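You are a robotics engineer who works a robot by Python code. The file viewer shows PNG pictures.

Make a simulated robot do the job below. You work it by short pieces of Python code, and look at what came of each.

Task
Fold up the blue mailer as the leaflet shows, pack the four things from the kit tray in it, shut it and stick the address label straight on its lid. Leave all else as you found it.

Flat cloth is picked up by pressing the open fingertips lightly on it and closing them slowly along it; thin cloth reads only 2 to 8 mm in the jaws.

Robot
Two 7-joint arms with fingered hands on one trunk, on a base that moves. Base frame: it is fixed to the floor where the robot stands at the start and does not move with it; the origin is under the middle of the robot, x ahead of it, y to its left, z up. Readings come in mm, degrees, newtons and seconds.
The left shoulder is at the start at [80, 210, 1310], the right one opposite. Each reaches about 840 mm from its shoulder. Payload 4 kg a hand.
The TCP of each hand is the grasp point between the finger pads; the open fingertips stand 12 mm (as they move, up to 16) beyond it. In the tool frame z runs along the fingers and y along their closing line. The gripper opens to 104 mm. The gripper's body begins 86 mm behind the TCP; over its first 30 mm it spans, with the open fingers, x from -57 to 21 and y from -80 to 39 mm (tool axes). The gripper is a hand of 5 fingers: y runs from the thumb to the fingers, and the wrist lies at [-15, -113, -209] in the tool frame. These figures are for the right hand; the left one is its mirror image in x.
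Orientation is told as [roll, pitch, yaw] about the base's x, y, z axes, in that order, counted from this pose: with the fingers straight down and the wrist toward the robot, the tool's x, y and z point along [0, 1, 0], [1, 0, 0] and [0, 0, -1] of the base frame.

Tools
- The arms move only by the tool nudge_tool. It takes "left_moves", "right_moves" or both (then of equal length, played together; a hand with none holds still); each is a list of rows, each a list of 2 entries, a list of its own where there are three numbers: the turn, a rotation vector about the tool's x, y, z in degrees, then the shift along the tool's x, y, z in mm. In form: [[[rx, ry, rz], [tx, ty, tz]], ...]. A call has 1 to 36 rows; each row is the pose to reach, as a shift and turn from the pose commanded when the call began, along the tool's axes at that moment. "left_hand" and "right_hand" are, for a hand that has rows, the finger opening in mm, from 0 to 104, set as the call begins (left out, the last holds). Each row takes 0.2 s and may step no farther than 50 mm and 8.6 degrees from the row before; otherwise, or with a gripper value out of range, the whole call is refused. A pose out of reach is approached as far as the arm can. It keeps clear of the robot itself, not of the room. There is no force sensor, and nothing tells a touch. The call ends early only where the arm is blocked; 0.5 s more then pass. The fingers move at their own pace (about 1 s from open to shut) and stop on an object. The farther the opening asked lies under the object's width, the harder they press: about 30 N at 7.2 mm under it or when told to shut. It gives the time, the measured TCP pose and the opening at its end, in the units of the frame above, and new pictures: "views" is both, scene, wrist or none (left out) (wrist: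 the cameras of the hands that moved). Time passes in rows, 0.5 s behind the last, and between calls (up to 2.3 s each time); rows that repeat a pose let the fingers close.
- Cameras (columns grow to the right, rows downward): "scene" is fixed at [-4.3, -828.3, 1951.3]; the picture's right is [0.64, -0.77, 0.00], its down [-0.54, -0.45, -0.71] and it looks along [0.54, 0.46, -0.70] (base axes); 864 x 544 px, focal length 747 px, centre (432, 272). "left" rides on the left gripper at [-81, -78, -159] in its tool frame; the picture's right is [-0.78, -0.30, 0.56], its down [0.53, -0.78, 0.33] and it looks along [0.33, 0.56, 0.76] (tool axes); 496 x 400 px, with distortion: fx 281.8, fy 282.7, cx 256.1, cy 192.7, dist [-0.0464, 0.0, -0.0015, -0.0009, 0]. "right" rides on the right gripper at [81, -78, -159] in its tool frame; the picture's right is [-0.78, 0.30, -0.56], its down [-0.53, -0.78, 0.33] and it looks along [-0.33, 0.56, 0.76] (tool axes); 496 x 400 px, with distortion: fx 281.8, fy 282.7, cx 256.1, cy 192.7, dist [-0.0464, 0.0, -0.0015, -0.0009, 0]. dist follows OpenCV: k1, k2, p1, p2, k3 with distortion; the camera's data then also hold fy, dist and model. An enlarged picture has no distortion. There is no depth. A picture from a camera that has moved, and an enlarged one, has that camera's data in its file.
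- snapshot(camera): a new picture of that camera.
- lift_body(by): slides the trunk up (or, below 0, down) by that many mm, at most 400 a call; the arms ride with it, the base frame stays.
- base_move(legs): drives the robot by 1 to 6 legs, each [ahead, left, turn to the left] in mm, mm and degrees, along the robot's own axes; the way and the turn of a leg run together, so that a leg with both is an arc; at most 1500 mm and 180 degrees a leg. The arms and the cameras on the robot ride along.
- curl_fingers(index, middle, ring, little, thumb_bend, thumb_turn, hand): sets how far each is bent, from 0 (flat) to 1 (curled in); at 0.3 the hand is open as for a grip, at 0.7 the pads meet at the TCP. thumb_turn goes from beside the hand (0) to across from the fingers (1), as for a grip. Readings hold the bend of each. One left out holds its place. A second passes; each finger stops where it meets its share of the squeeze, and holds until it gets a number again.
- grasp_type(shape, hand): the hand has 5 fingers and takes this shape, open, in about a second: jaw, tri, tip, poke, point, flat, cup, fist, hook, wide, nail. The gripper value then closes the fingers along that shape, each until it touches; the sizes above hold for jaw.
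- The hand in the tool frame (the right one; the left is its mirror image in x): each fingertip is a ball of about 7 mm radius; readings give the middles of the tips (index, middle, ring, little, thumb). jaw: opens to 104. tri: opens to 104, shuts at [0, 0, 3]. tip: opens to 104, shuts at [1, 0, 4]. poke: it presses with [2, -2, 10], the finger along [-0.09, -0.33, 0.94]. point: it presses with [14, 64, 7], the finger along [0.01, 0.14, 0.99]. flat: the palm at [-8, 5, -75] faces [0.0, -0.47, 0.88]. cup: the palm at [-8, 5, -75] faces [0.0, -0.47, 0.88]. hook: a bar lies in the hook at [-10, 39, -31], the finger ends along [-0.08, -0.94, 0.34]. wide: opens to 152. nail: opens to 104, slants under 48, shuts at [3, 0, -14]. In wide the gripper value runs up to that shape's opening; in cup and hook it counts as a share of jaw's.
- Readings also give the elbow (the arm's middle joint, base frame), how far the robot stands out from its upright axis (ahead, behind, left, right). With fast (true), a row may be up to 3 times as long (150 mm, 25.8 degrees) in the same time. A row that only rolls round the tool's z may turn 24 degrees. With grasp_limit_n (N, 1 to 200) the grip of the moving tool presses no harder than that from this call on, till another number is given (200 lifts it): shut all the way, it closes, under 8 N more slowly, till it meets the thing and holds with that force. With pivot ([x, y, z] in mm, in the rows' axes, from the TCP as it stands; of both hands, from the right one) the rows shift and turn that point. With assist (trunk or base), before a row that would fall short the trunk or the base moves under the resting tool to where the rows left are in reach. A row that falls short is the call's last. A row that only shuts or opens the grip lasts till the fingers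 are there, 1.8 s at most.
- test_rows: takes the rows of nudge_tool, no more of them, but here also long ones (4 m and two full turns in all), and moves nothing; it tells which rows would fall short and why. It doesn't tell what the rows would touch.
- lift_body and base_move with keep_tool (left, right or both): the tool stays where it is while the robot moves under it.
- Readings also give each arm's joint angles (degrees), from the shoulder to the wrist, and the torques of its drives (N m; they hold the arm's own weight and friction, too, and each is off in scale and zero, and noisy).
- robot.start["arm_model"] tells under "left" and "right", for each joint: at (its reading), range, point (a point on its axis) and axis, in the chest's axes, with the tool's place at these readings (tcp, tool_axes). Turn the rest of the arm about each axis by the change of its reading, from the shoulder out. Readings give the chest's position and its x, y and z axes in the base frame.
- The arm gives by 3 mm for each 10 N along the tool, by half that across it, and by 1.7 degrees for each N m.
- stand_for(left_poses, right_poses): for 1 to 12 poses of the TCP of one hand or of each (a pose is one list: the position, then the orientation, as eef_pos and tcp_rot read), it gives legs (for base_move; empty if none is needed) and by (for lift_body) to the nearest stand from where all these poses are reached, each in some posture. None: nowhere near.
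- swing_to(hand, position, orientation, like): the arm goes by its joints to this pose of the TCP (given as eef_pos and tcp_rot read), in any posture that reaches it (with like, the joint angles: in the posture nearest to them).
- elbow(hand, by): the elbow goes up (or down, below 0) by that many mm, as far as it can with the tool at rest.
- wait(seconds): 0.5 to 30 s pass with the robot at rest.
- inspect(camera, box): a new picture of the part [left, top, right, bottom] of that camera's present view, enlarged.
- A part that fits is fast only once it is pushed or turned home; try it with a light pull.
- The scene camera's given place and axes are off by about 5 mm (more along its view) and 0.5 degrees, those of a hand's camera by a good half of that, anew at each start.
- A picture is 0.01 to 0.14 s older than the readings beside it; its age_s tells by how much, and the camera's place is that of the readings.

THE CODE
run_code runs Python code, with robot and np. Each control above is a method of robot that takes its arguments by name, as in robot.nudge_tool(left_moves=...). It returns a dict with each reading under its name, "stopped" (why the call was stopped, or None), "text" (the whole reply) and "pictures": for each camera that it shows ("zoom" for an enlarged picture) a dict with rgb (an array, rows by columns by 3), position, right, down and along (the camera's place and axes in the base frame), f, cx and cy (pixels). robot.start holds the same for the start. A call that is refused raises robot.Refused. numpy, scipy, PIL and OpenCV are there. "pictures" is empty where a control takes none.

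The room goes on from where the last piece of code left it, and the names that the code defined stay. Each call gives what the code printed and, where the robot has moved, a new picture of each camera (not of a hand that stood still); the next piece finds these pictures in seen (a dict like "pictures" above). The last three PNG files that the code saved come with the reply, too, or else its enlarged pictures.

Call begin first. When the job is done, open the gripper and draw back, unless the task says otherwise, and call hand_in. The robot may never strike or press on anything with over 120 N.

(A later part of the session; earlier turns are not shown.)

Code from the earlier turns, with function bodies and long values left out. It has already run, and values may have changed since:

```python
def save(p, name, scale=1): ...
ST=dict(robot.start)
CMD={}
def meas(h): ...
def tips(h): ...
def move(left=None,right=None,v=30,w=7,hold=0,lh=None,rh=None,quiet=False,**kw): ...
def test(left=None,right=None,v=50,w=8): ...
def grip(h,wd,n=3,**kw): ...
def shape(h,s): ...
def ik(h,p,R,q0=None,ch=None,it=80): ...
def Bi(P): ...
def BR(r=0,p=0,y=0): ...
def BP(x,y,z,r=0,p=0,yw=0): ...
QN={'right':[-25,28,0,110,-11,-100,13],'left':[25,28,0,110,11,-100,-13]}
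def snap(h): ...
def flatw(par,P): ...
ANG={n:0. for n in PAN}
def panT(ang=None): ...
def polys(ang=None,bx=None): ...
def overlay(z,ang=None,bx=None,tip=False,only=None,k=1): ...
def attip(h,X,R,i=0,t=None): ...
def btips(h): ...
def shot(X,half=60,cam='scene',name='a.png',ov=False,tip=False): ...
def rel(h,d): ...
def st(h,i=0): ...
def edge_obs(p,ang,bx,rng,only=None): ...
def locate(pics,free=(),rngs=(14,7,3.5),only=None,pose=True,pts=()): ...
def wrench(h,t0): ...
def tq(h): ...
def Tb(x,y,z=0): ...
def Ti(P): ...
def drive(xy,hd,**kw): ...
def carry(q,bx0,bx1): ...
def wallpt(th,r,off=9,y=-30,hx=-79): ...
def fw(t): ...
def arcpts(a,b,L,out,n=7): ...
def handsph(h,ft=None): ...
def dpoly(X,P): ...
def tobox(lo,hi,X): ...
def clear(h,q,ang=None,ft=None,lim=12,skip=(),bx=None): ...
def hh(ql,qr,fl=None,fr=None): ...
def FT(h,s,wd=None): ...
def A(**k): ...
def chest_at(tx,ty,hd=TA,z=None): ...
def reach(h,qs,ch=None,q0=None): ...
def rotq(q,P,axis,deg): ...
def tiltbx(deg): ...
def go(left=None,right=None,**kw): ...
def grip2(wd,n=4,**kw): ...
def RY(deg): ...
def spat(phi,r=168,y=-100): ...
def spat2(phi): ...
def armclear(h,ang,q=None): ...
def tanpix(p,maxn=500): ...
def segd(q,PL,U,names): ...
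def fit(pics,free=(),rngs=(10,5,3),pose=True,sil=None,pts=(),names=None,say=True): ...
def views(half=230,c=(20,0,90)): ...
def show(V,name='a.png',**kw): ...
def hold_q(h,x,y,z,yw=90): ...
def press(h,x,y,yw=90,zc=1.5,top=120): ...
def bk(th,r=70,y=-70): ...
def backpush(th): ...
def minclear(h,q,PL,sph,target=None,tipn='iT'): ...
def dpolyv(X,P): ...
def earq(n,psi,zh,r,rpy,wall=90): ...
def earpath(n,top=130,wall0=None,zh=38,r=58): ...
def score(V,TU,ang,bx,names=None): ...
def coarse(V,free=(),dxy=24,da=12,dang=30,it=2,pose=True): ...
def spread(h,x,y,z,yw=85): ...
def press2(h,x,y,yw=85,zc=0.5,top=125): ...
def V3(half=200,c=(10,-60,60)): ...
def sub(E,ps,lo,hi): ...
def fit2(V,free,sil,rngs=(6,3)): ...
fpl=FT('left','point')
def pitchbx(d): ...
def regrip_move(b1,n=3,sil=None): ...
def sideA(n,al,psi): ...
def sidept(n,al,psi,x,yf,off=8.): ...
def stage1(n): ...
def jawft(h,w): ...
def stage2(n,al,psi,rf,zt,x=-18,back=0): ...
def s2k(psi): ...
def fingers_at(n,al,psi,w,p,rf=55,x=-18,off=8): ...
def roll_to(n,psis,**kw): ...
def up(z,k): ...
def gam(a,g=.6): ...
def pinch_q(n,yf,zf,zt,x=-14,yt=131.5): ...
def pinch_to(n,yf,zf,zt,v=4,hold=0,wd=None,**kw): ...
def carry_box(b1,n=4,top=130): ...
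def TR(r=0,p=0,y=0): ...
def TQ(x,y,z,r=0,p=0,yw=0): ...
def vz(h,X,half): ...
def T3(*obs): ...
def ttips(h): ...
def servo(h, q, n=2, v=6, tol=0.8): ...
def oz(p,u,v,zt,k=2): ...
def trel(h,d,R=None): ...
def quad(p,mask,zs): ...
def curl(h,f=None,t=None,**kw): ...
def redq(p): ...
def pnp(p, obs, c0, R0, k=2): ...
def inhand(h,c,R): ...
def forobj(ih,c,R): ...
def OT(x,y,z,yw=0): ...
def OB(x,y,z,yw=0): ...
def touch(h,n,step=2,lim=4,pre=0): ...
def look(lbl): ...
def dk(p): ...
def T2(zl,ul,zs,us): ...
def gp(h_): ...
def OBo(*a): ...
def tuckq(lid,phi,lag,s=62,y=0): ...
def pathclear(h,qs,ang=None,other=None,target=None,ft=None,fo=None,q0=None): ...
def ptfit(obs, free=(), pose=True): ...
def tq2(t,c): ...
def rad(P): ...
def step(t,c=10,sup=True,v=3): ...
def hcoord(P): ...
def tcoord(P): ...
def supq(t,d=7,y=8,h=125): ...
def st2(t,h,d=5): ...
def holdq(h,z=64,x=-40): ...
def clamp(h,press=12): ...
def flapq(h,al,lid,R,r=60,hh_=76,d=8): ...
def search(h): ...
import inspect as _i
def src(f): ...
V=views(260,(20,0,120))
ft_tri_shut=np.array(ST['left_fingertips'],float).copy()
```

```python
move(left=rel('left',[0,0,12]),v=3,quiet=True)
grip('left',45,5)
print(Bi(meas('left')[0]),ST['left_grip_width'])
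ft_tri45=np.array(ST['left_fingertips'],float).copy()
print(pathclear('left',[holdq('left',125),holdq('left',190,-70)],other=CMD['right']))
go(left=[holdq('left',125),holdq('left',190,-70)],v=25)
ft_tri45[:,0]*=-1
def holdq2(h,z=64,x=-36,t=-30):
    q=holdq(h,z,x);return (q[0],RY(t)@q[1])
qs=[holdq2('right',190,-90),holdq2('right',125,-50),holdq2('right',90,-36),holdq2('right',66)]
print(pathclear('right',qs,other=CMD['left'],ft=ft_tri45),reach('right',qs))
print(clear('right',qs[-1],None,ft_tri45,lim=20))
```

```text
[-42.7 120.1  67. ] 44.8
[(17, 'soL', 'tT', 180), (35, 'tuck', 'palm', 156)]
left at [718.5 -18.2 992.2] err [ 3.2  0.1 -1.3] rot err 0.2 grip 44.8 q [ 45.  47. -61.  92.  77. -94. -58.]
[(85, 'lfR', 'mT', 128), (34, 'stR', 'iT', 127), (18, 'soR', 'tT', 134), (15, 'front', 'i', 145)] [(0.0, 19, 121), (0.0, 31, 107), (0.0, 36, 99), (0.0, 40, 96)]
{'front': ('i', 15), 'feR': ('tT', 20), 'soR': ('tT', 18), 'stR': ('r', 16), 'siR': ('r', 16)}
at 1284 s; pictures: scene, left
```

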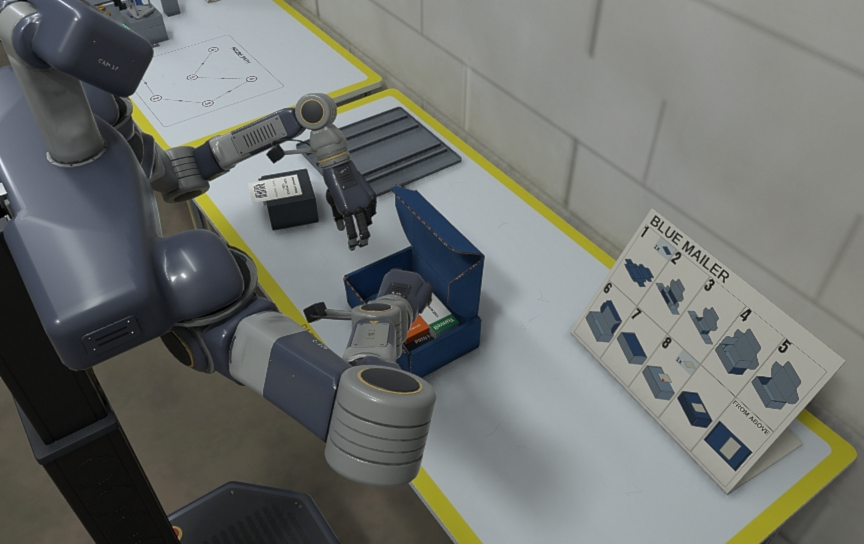

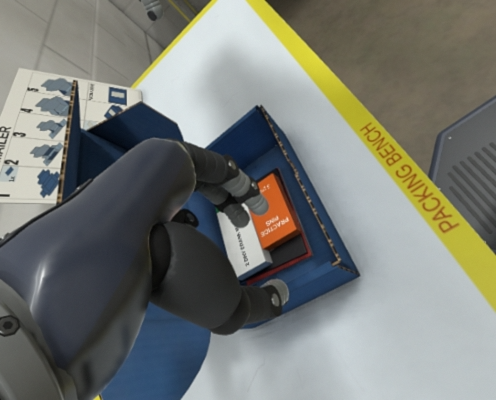

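```python
ql=BP(-90,210,230,0,-15,-65)
print(pathclear('left',[ql],other=CMD['right']),reach('left',ql))
go(left=ql,v=30,quiet=True)
shape('left','point');shape('right','tri');grip('right',45,4)
go(right=qs[:2],v=25)
V=views(260,(20,0,120));fit(V,['lid','tuck','lfR','lfL']);show(V)
```

```text
[(47, 'tuck', 'palm', 168)] [(0.0, 29, 103)]
right at [ 663.1 -254.2  927.3] err [-0.9 -1.6 -1.2] rot err 0.4 grip 46.4 q [  62.   71. -116.  108.   64.  -26.  -45.]
sil [20, 34, 35] tan [95, 7, 292] med 0.40 moved [-2.2  2.3] 0.1 {'lid': -5.7, 'tuck': 63.6, 'lfR': 91.1, 'lfL': 1.1}
at 1296 s; pictures: scene, right, left, a.png
```

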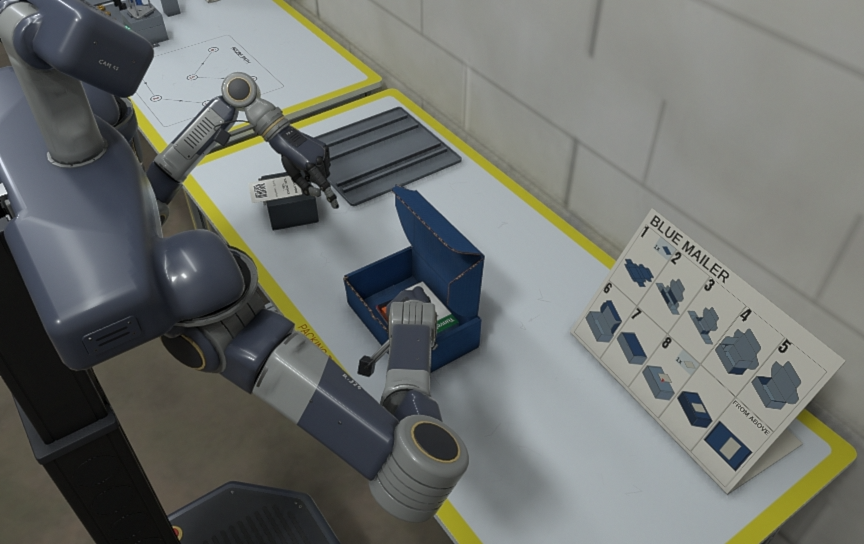

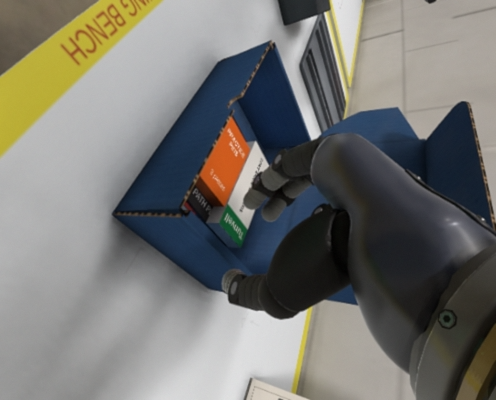

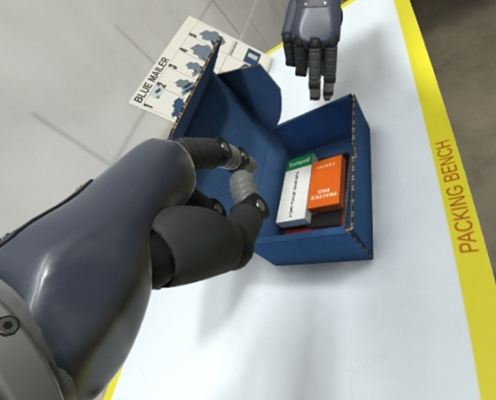

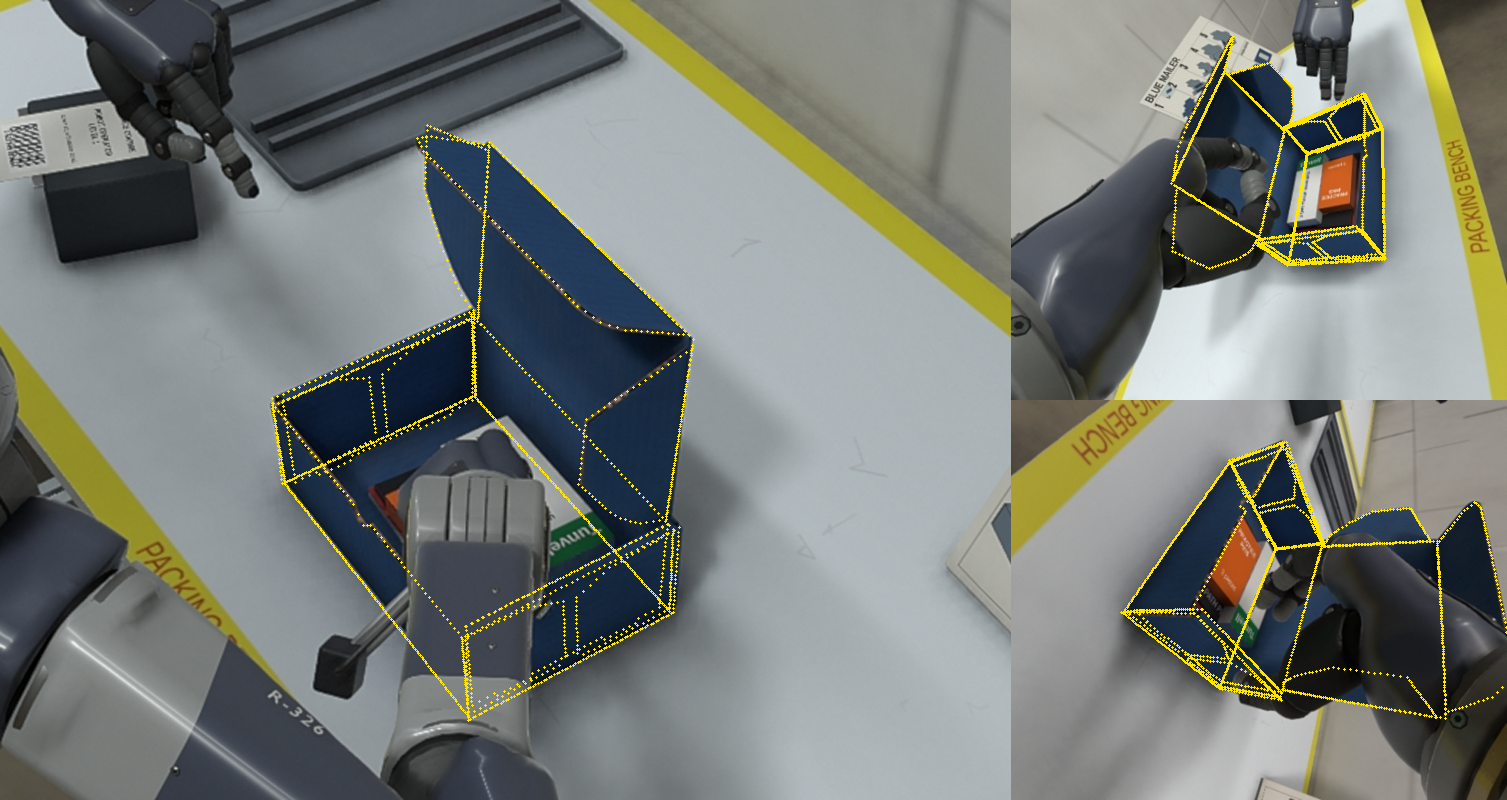

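```python
q=holdq2('right',66)
go(right=[holdq2('right',90),q],v=15,quiet=True);print(servo('right',q,n=1));grip('right',0,5,grasp_limit_n=200);t0=tq('right')
move(right=rel('right',[0,0,-12]),v=3,quiet=True);print('clamp',ST['right_grip_width'],wrench('right',t0),Bi(meas('right')[0]),btips('right'))
L0=ANG['lid'];print(L0)
sph=handsph('left',fpl)
plan_=[(5,L0,62,20,BR(-20,-15,-60)),(10,L0+6,62,8,BR(-20,-15,-60)),(25,L0+14,62,8,BR(-20,-15,-60)),(45,L0+17,61,8,BR(-15,-12,-68)),(70,L0+16,60,8,BR(-15,-12,-68)),(95,L0+13,58,8,BR(-10,-12,-67)),(115,L0+11,58,8,BR(-5,-12,-66)),(129,L0+10,58,8,BR(-5,-12,-66))]
for al,lid,r,d,R in plan_:
    q,a=flapq('left',al,lid,R,r,76,d)
    print(al,np.round(Bi(q[0])),minclear('left',q,polys(a),sph,'lfL'),reach('left',q),hh(q,CMD['right'],fpl,None))
```

```text
[ 1.7 -0.5  0.6]
clamp 4.4 [ 0.6 -1.  20.5] [ -35.5 -117.4   64.4] [[ -45.8 -111.5   55.2]
 [ -27.5 -110.1   66.2]
 [ -46.4 -122.   132.5]
 [ -39.8 -124.6  144.1]
 [ -34.8 -129.8   63. ]]
-5.658989787584494
5 [ 78. 234. 138.] (np.float64(16.866826808462385), 'lfL', np.str_('tT')) [(0.0, 19, 21)] ('iT', 'r', 282)
10 [ 53. 233. 139.] (np.float64(11.347127848039841), 'lfL', np.str_('i')) [(0.0, 23, 35)] ('iT', 'r', 271)
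25 [ 27. 230. 135.] (np.float64(13.754954258538795), 'lfL', np.str_('i')) [(0.0, 24, 45)] ('iT', 'r', 258)
45 [ 13. 222. 134.] (np.float64(13.817130213564273), 'lfL', np.str_('i')) [(0.0, 25, 51)] ('iT', 'r', 241)
70 [ -2. 201. 131.] (np.float64(12.781564415511944), 'lfL', np.str_('i')) [(0.0, 27, 58)] ('iT', 'r', 217)
95 [ -4. 176. 135.] (np.float64(10.718562406319696), 'lfL', np.str_('i')) [(0.0, 29, 69)] ('iT', 'r', 193)
115 [ -0. 156. 139.] (np.float64(9.556958467178701), 'lfL', np.str_('i')) [(0.0, 29, 76)] ('iT', 'r', 175)
129 [  7. 143. 141.] (np.float64(8.893033187852756), 'lfL', np.str_('i')) [(0.0, 30, 75)] ('iT', 'r', 165)
at 1302 s; pictures: scene, right
```

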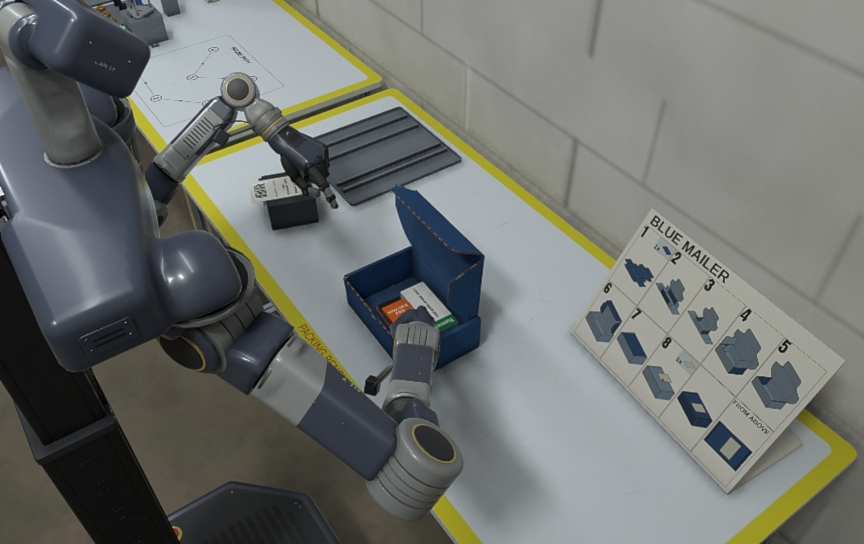

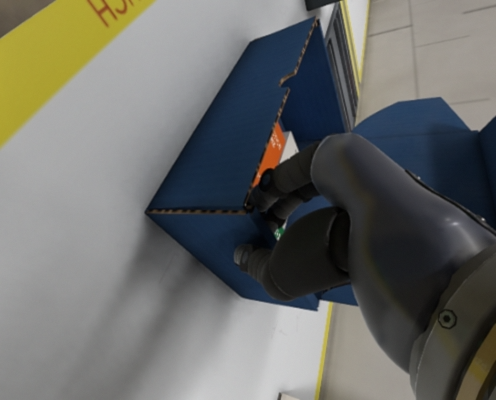

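```python
R0=BR(-20,-15,-60)
qa=flapq('left',1,L0,R0,120,100,-40)[0];qb=flapq('left',1,L0,R0,115,76,22)[0];qc=flapq('left',1,L0,R0,62,76,20)[0]
print(pathclear('left',[qa,qb,qc],ft=fpl,target=None),reach('left',[qa,qb,qc]))
for q in(qa,qb,qc): print(np.round(Ti(ik('left',*q,QN['left'])[3]))[[3,5]].tolist())
print(test(left=[qa,qb,qc])[:200])
```

```text
[(54, 'lfL', 'iT', 999), (36, 'lfL', 'iT', 999), (12, 'lfL', 'iT', 999)] [(0.0, 20, 38), (66.7, 1, 3), (0.0, 16, 18)]
[[-56.0, 361.0, 327.0], [236.0, 431.0, 323.0]]
[[34.0, 294.0, 391.0], [302.0, 423.0, 350.0]]
[[9.0, 280.0, 329.0], [293.0, 372.0, 294.0]]
left hand would fall short: row 2 (row 2: joint 4 at its end (1 is at the shoulder); short by 5.0 mm and 0.0 degrees; another posture of the arm reaches the last pose; with assist the robot looks for
at 1302 s; pictures: scene
```

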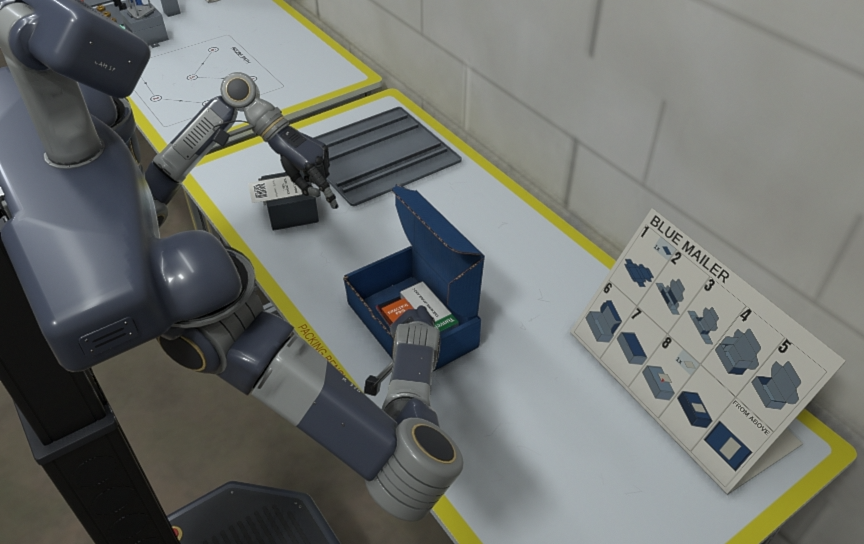

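```python
R0=BR(-20,-15,-57)
qa=flapq('left',1,L0,R0,105,90,-30)[0];qb=flapq('left',1,L0,R0,95,76,5)[0];qb2=flapq('left',1,L0,R0,82,76,18)[0];qc=flapq('left',1,L0,R0,62,76,18)[0]
print(pathclear('left',[qa,qb,qb2,qc],ft=fpl,target=None),reach('left',[qa,qb,qb2,qc]))
t=test(left=[qa,qb,qb2,qc]);print(t[:300])
if t.startswith('every'):
    go(left=[qa],v=30,quiet=True);go(left=[qb,qb2,qc],v=12)
    print(hcoord(tips('left')[0]))
    V=views(260,(20,0,120));show(V)
```

```text
[(36, 'lfL', 'iT', 999), (15, 'lfL', 'iT', 999), (11, 'lfL', 'iT', 999), (10, 'lfL', 'iT', 999)] [(0.0, 23, 42), (0.0, 24, 26), (0.0, 20, 22), (0.0, 25, 27)]
every row is in reach
left fingertips at the last pose, as now bent (base frame): [[893.0, -12.0, 961.0], [912.0, 75.0, 988.0], [927.0, 83.0, 987.0], [939.0, 86.0, 987.0], [889.0, 25.0, 979.0]]
left at [889.2  47.8 941.2] err [ 1.3 -0.4 -0.3] rot err 0.2 grip 96.2 q [ 34.  60. -45.  30.  93. -86. -73.]
[238.6 175.9 -16.9]
at 1307 s; pictures: scene, left, a.png
```

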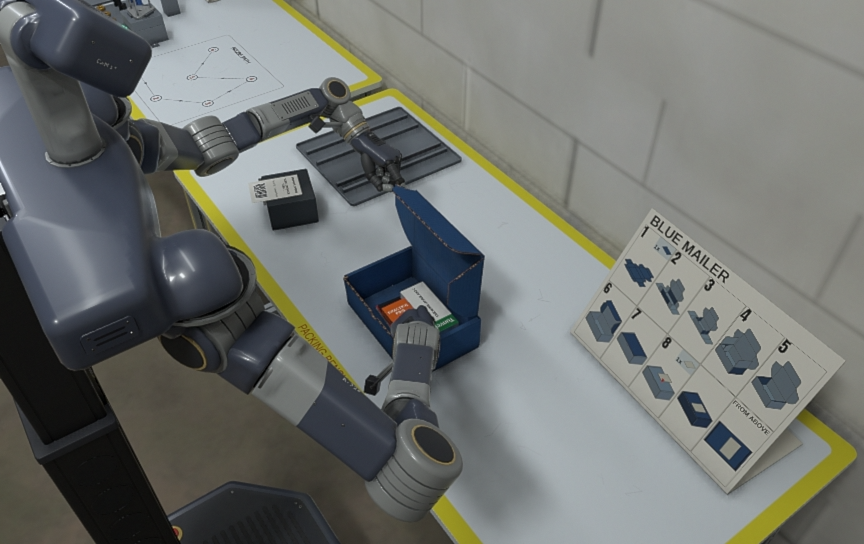

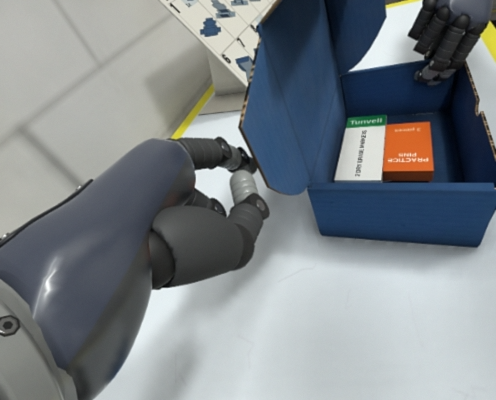

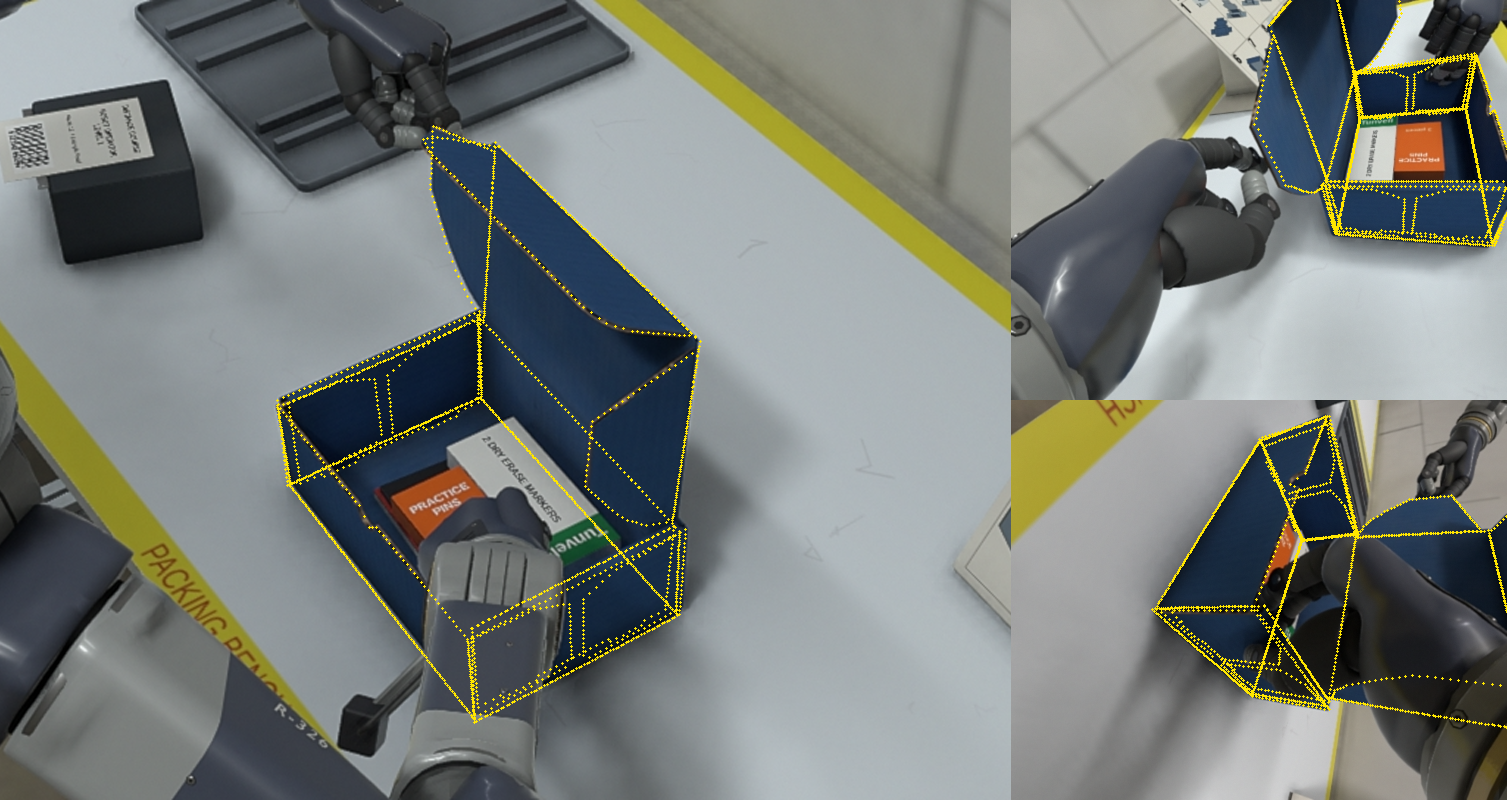

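```python
def fl(al,dl,R,r=60): return flapq('left',al,L0+dl,R,r,76,8)
st=[fl(3,1,BR(-20,-15,-58),62),fl(10,7,BR(-20,-15,-60),62),fl(25,14,BR(-20,-15,-62),62),fl(45,16,BR(-15,-12,-68),61)]
t0=tq('left')
go(left=[s[0] for s in st],v=5,w=3,hold=1)
ANG.update(lid=L0+16,lfL=45)
V=views(260,(20,0,120));coarse(V,['lid','lfL'],pose=False,dang=15);fit(V,['lid','tuck','lfR','lfL','back']);show(V);print(hcoord(tips('left')[0]),wrench('left',t0))
```

```text
left at [826.9  57.4 936.7] err [ 3.  -0.7 -1.5] rot err 0.8 grip 96.2 q [ 43.  52. -51.  52.  89. -90. -71.]
sil [9, 4, 17] tan [75, 172, 285] med 0.30 moved [-8.5  1.2] 3.4 {'lid': 18.0, 'tuck': 63.6, 'lfR': 100.1, 'lfL': 43.5, 'back': 82.4}
[236.6 158.7  31.3] [2.6 3.9 3.6]
at 1310 s; pictures: scene, left, a.png
```

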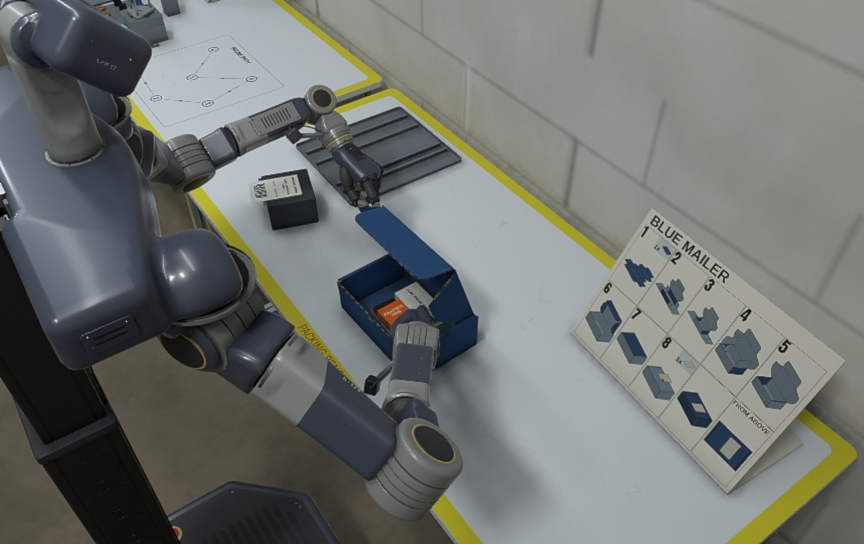

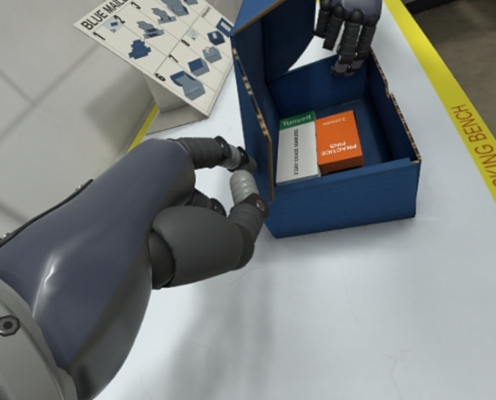

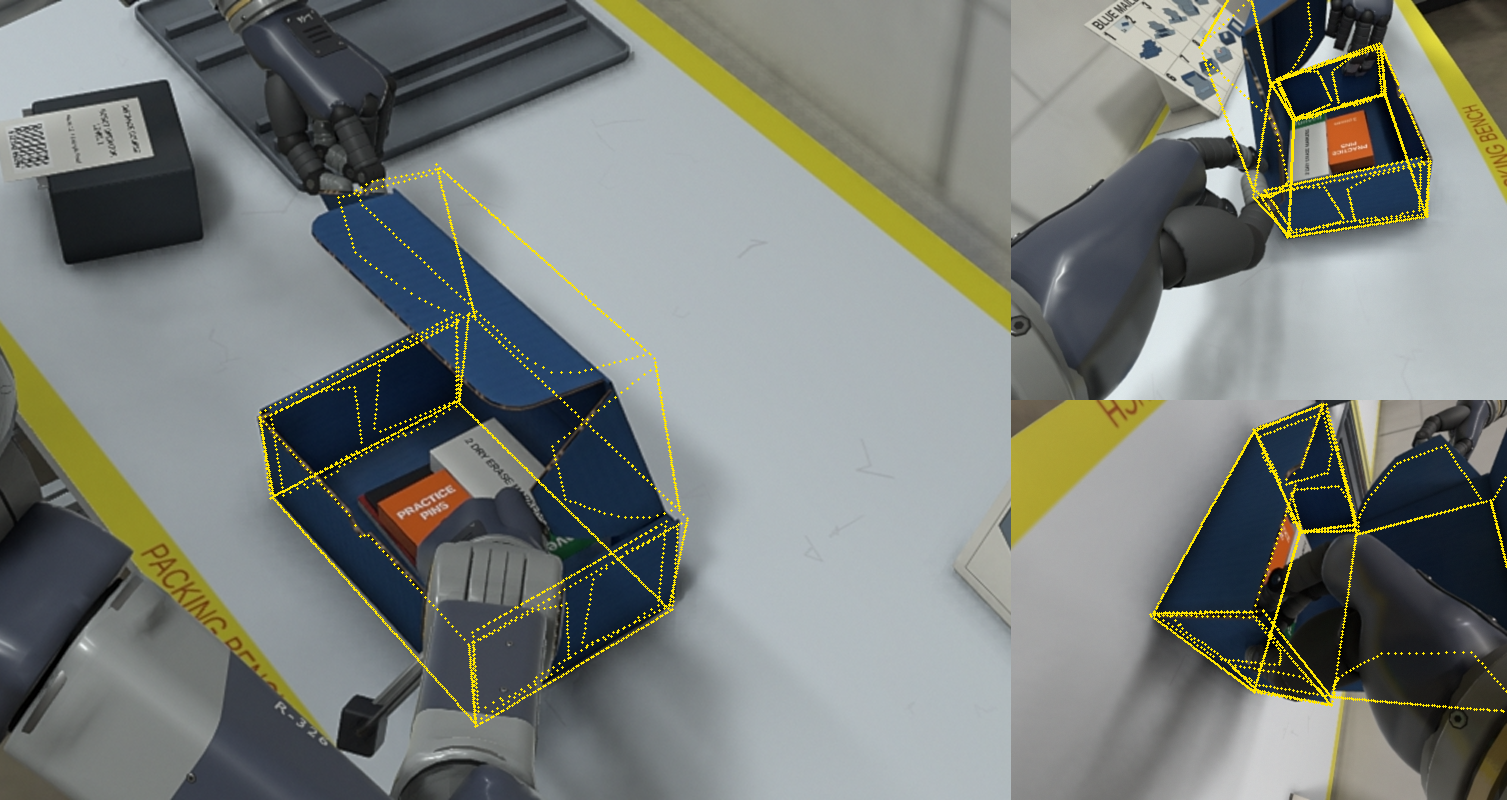

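```python
ANG.update(back=91.2,lid=28,lfR=91,lfL=20,tuck=63.6)
coarse(V,['lid','lfL'],pose=False,dang=15);fit(V,['lid','tuck','lfR','lfL']);show(V);print(hcoord(tips('left')[0]))
print(clear('right',meas('right'),lim=20),clear('left',meas('left'),lim=20))
```

```text
sil [19, 6, 23] tan [76, 261, 288] med 0.25 moved [0.2 0.9] 0.2 {'lid': 17.0, 'tuck': 60.7, 'lfR': 91.3, 'lfL': 20.6}
[235.3 157.6   8.7]
{'front': ('i', 13), 'feR': ('tT', -1), 'lfR': ('l', 2), 'soR': ('tT', -3), 'stR': ('t', 12), 'siR': ('iT', -2)} {'lfL': ('iT', 0)}
at 1310 s; pictures: a.png
```

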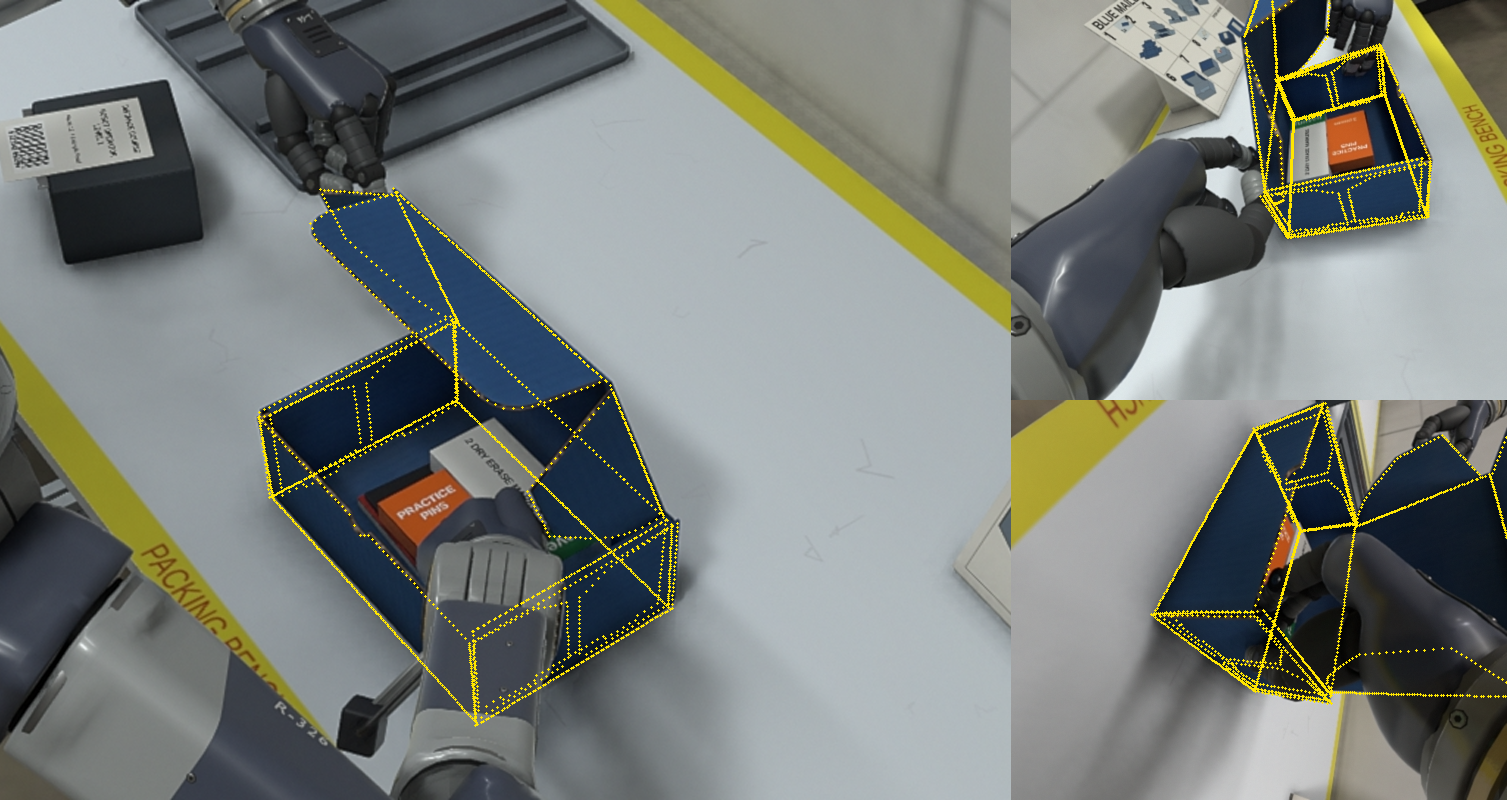

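```python
def flapstate(h='left'):
    n='lfL' if h=='left' else 'lfR';R_,t_=panT(ANG)[n];p=R_.T@(Bi(tips(h)[0])-t_);return np.round([p[0]-161.5,abs(p[1])-112,p[2]],1)
R1=BR(-20,-15,-64)
q1=flapq('left',10,6,R1,52,74,12)[0];q2=flapq('left',10,6,R1,64,69,12)[0]
go(left=[q1,q2],v=6,w=3,hold=2)
ANG.update(lid=6,lfL=10)
V=views(260,(20,0,120));coarse(V,['lid','lfL'],pose=False,dang=15);fit(V,['lid','tuck','lfR','lfL']);show(V);print(flapstate())
```

```text
left at [847.3  72.5 934.9] err [ 1.7  0.8 -0.7] rot err 0.4 grip 0.0 q [ 42.  54. -48.  42.  92. -90. -72.]
sil [18, 14, 24] tan [109, 39, 292] med 0.36 moved [0.3 1.4] 0.4 {'lid': 3.7, 'tuck': 63.1, 'lfR': 91.0, 'lfL': 7.1}
[69.6 63.6 -8.2]
at 1312 s; pictures: scene, left, a.png
```

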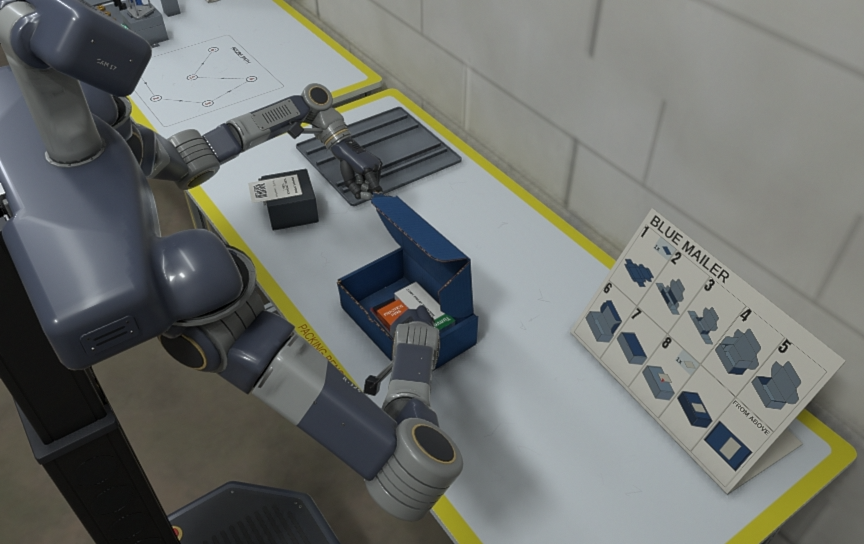

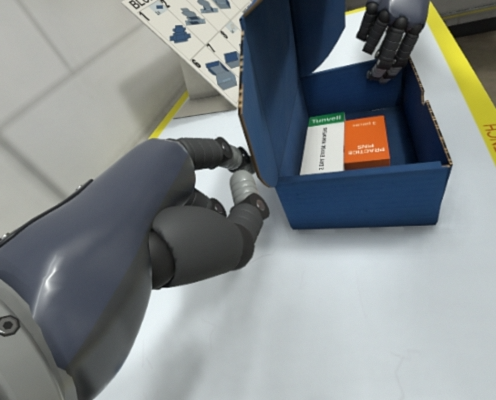

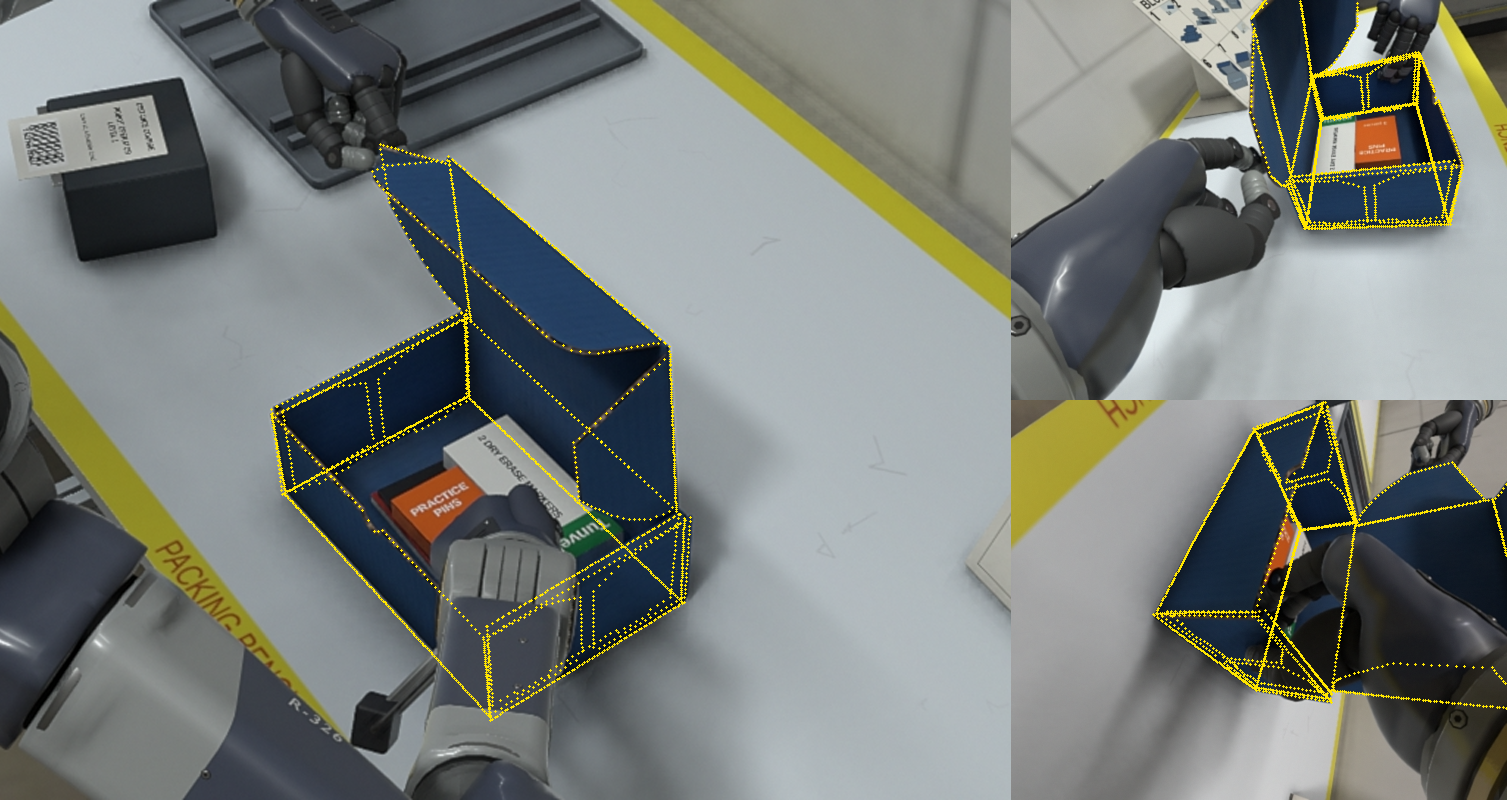

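```python
qs=[flapq('left',18,12,R1,64,69,8)[0],flapq('left',35,14,BR(-17,-13,-68),63,69,8)[0]]
go(left=qs,v=4,w=3,hold=2)
ANG.update(lid=14,lfL=35)
V=views(260,(20,0,120));coarse(V,['lid','lfL'],pose=False,dang=12);fit(V,['lid','tuck','lfR','lfL']);show(V);print(flapstate())
```

```text
left at [813.1  75.3 928.8] err [4.  0.8 0.3] rot err 0.5 grip 95.8 q [ 48.  48. -50.  55.  87. -91. -69.]
sil [16, 7, 23] tan [56, 198, 285] med 0.26 moved [-1.3 -0. ] 0.5 {'lid': 13.6, 'tuck': 61.9, 'lfR': 90.8, 'lfL': 30.0}
[69.2 63.7 -7.5]
at 1315 s; pictures: scene, left, a.png
```

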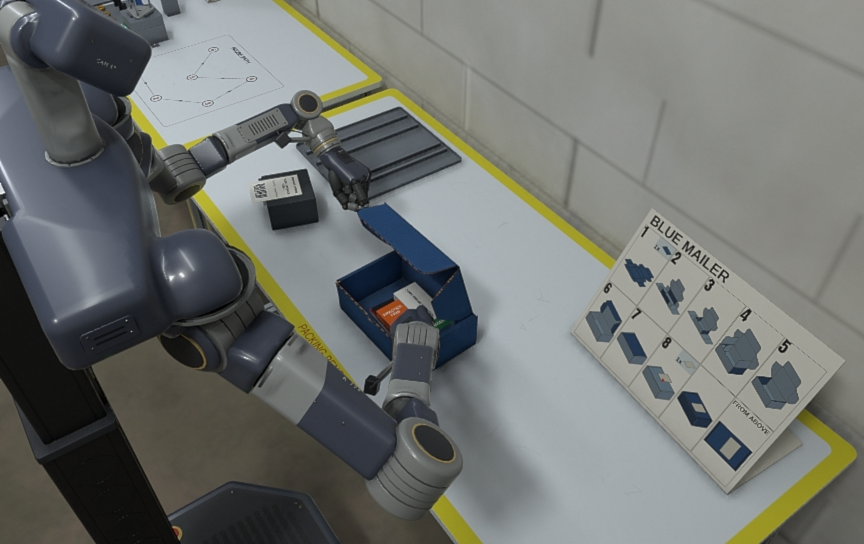

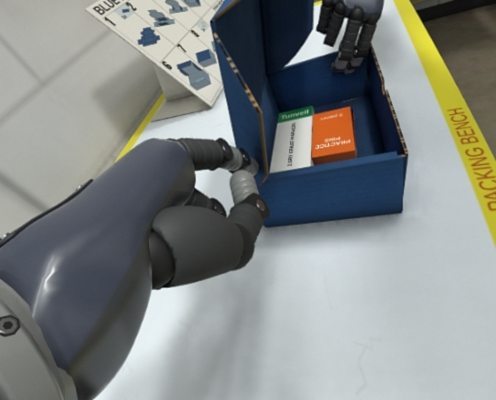

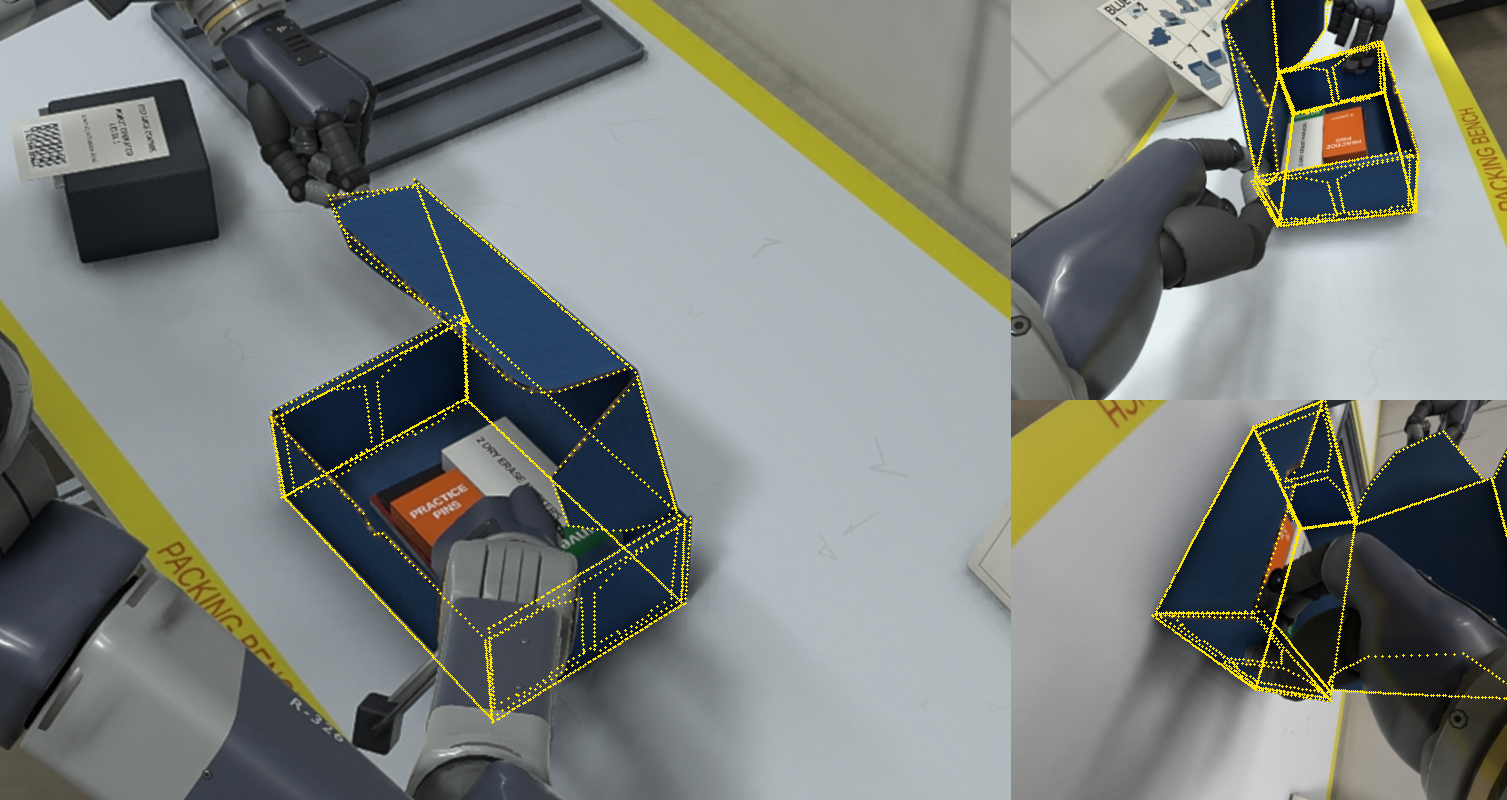

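```python
qs=[flapq('left',50,14,BR(-15,-12,-70),62,70,8)[0],flapq('left',68,13,BR(-14,-12,-70),61,72,8)[0],flapq('left',85,12,BR(-12,-12,-70),60,74,8)[0]]
go(left=qs,v=5,w=3,hold=2)
ANG.update(lid=12,lfL=82)
V=views(260,(20,0,120));coarse(V,['lid','lfL'],pose=False,dang=12);fit(V,['lid','tuck','lfR','lfL']);show(V);print(flapstate())
```

```text
left at [775.1  38.4 929.9] err [ 3.4 -1.2 -0.5] rot err 0.2 grip 0.0 q [ 53.  40. -55.  73.  81. -87. -63.]
sil [10, 16, 22] tan [110, 242, 280] med 0.28 moved [-1.4 -0.3] 0.4 {'lid': 7.9, 'tuck': 61.0, 'lfR': 92.5, 'lfL': 86.5}
[70.  61.4 -7.9]
at 1318 s; pictures: scene, left, a.png
```

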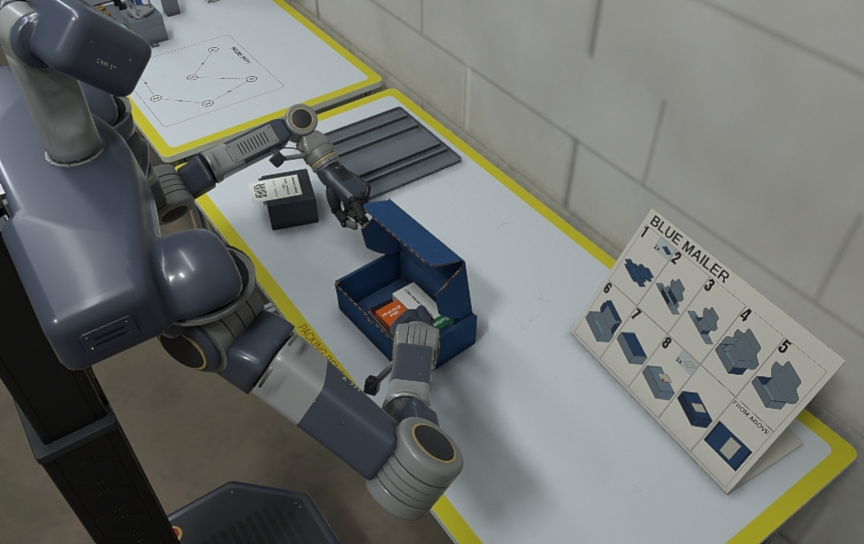

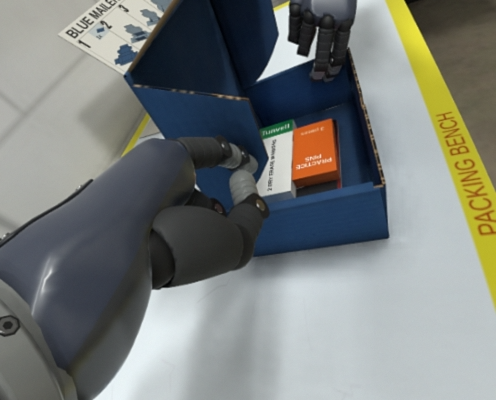

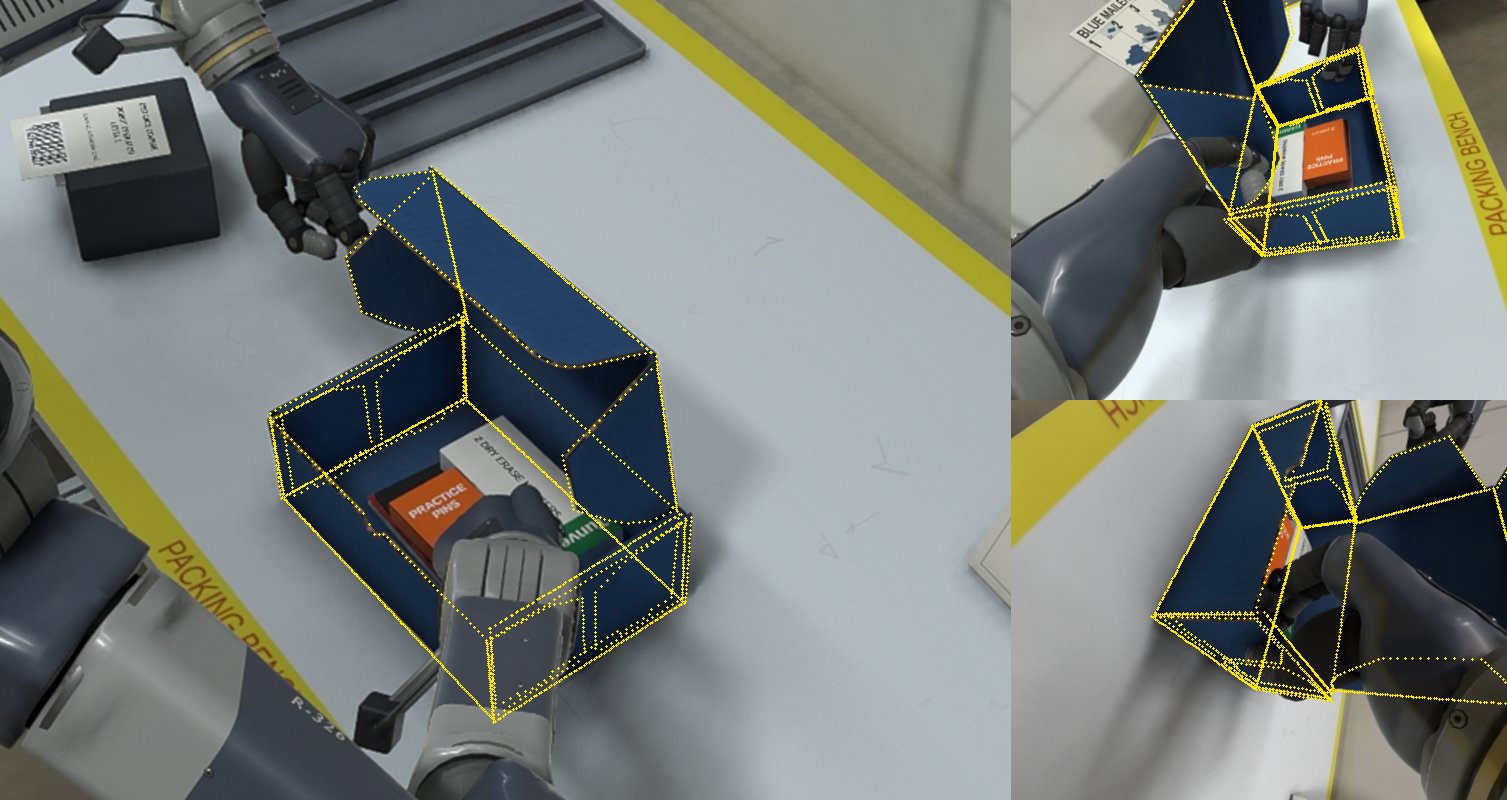

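```python
st=[flapq('left',100,7,BR(-8,-12,-70),59,72,8),flapq('left',114,5,BR(-3,-12,-70),58,72,8),flapq('left',126,3,BR(0,-12,-70),58,72,8)]
for q,a in st: print(minclear('left',q,polys(a),sph,'lfL'),clear('left',q,a,fpl,lim=25),reach('left',q))
if min(minclear('left',q,polys(a),sph,'lfL')[0] for q,a in st)>4:
    go(left=[s[0] for s in st],v=4,w=3,hold=2)
    ANG.update(lid=3,lfL=124)
    V=views(260,(20,0,120));coarse(V,['lid','lfL'],pose=False,dang=10);fit(V,['lid','tuck','lfR','lfL']);show(V);print(flapstate())
```

```text
(np.float64(10.226547305784043), 'lfL', np.str_('i')) {'lfL': ('iT', 0)} [(0.0, 28, 78)]
(np.float64(9.547812262301694), 'lfL', np.str_('i')) {'lfL': ('iT', 0)} [(0.0, 28, 83)]
(np.float64(9.379439470530246), 'lfL', np.str_('i')) {'lid': ('r', 25), 'lfL': ('iT', 0)} [(0.0, 29, 85)]
left at [779.2  -3.9 941.4] err [ 1.2 -0.5 -1.1] rot err 0.2 grip 0.0 q [ 52.  34. -57.  86.  71. -78. -59.]
sil [8, 17, 18] tan [262, 260, 292] med 0.27 moved [0.  1.5] 0.6 {'lid': -0.4, 'tuck': 61.8, 'lfR': 90.7, 'lfL': 127.3}
[68.6 63.6 -8.7]
at 1321 s; pictures: scene, left, a.png
```

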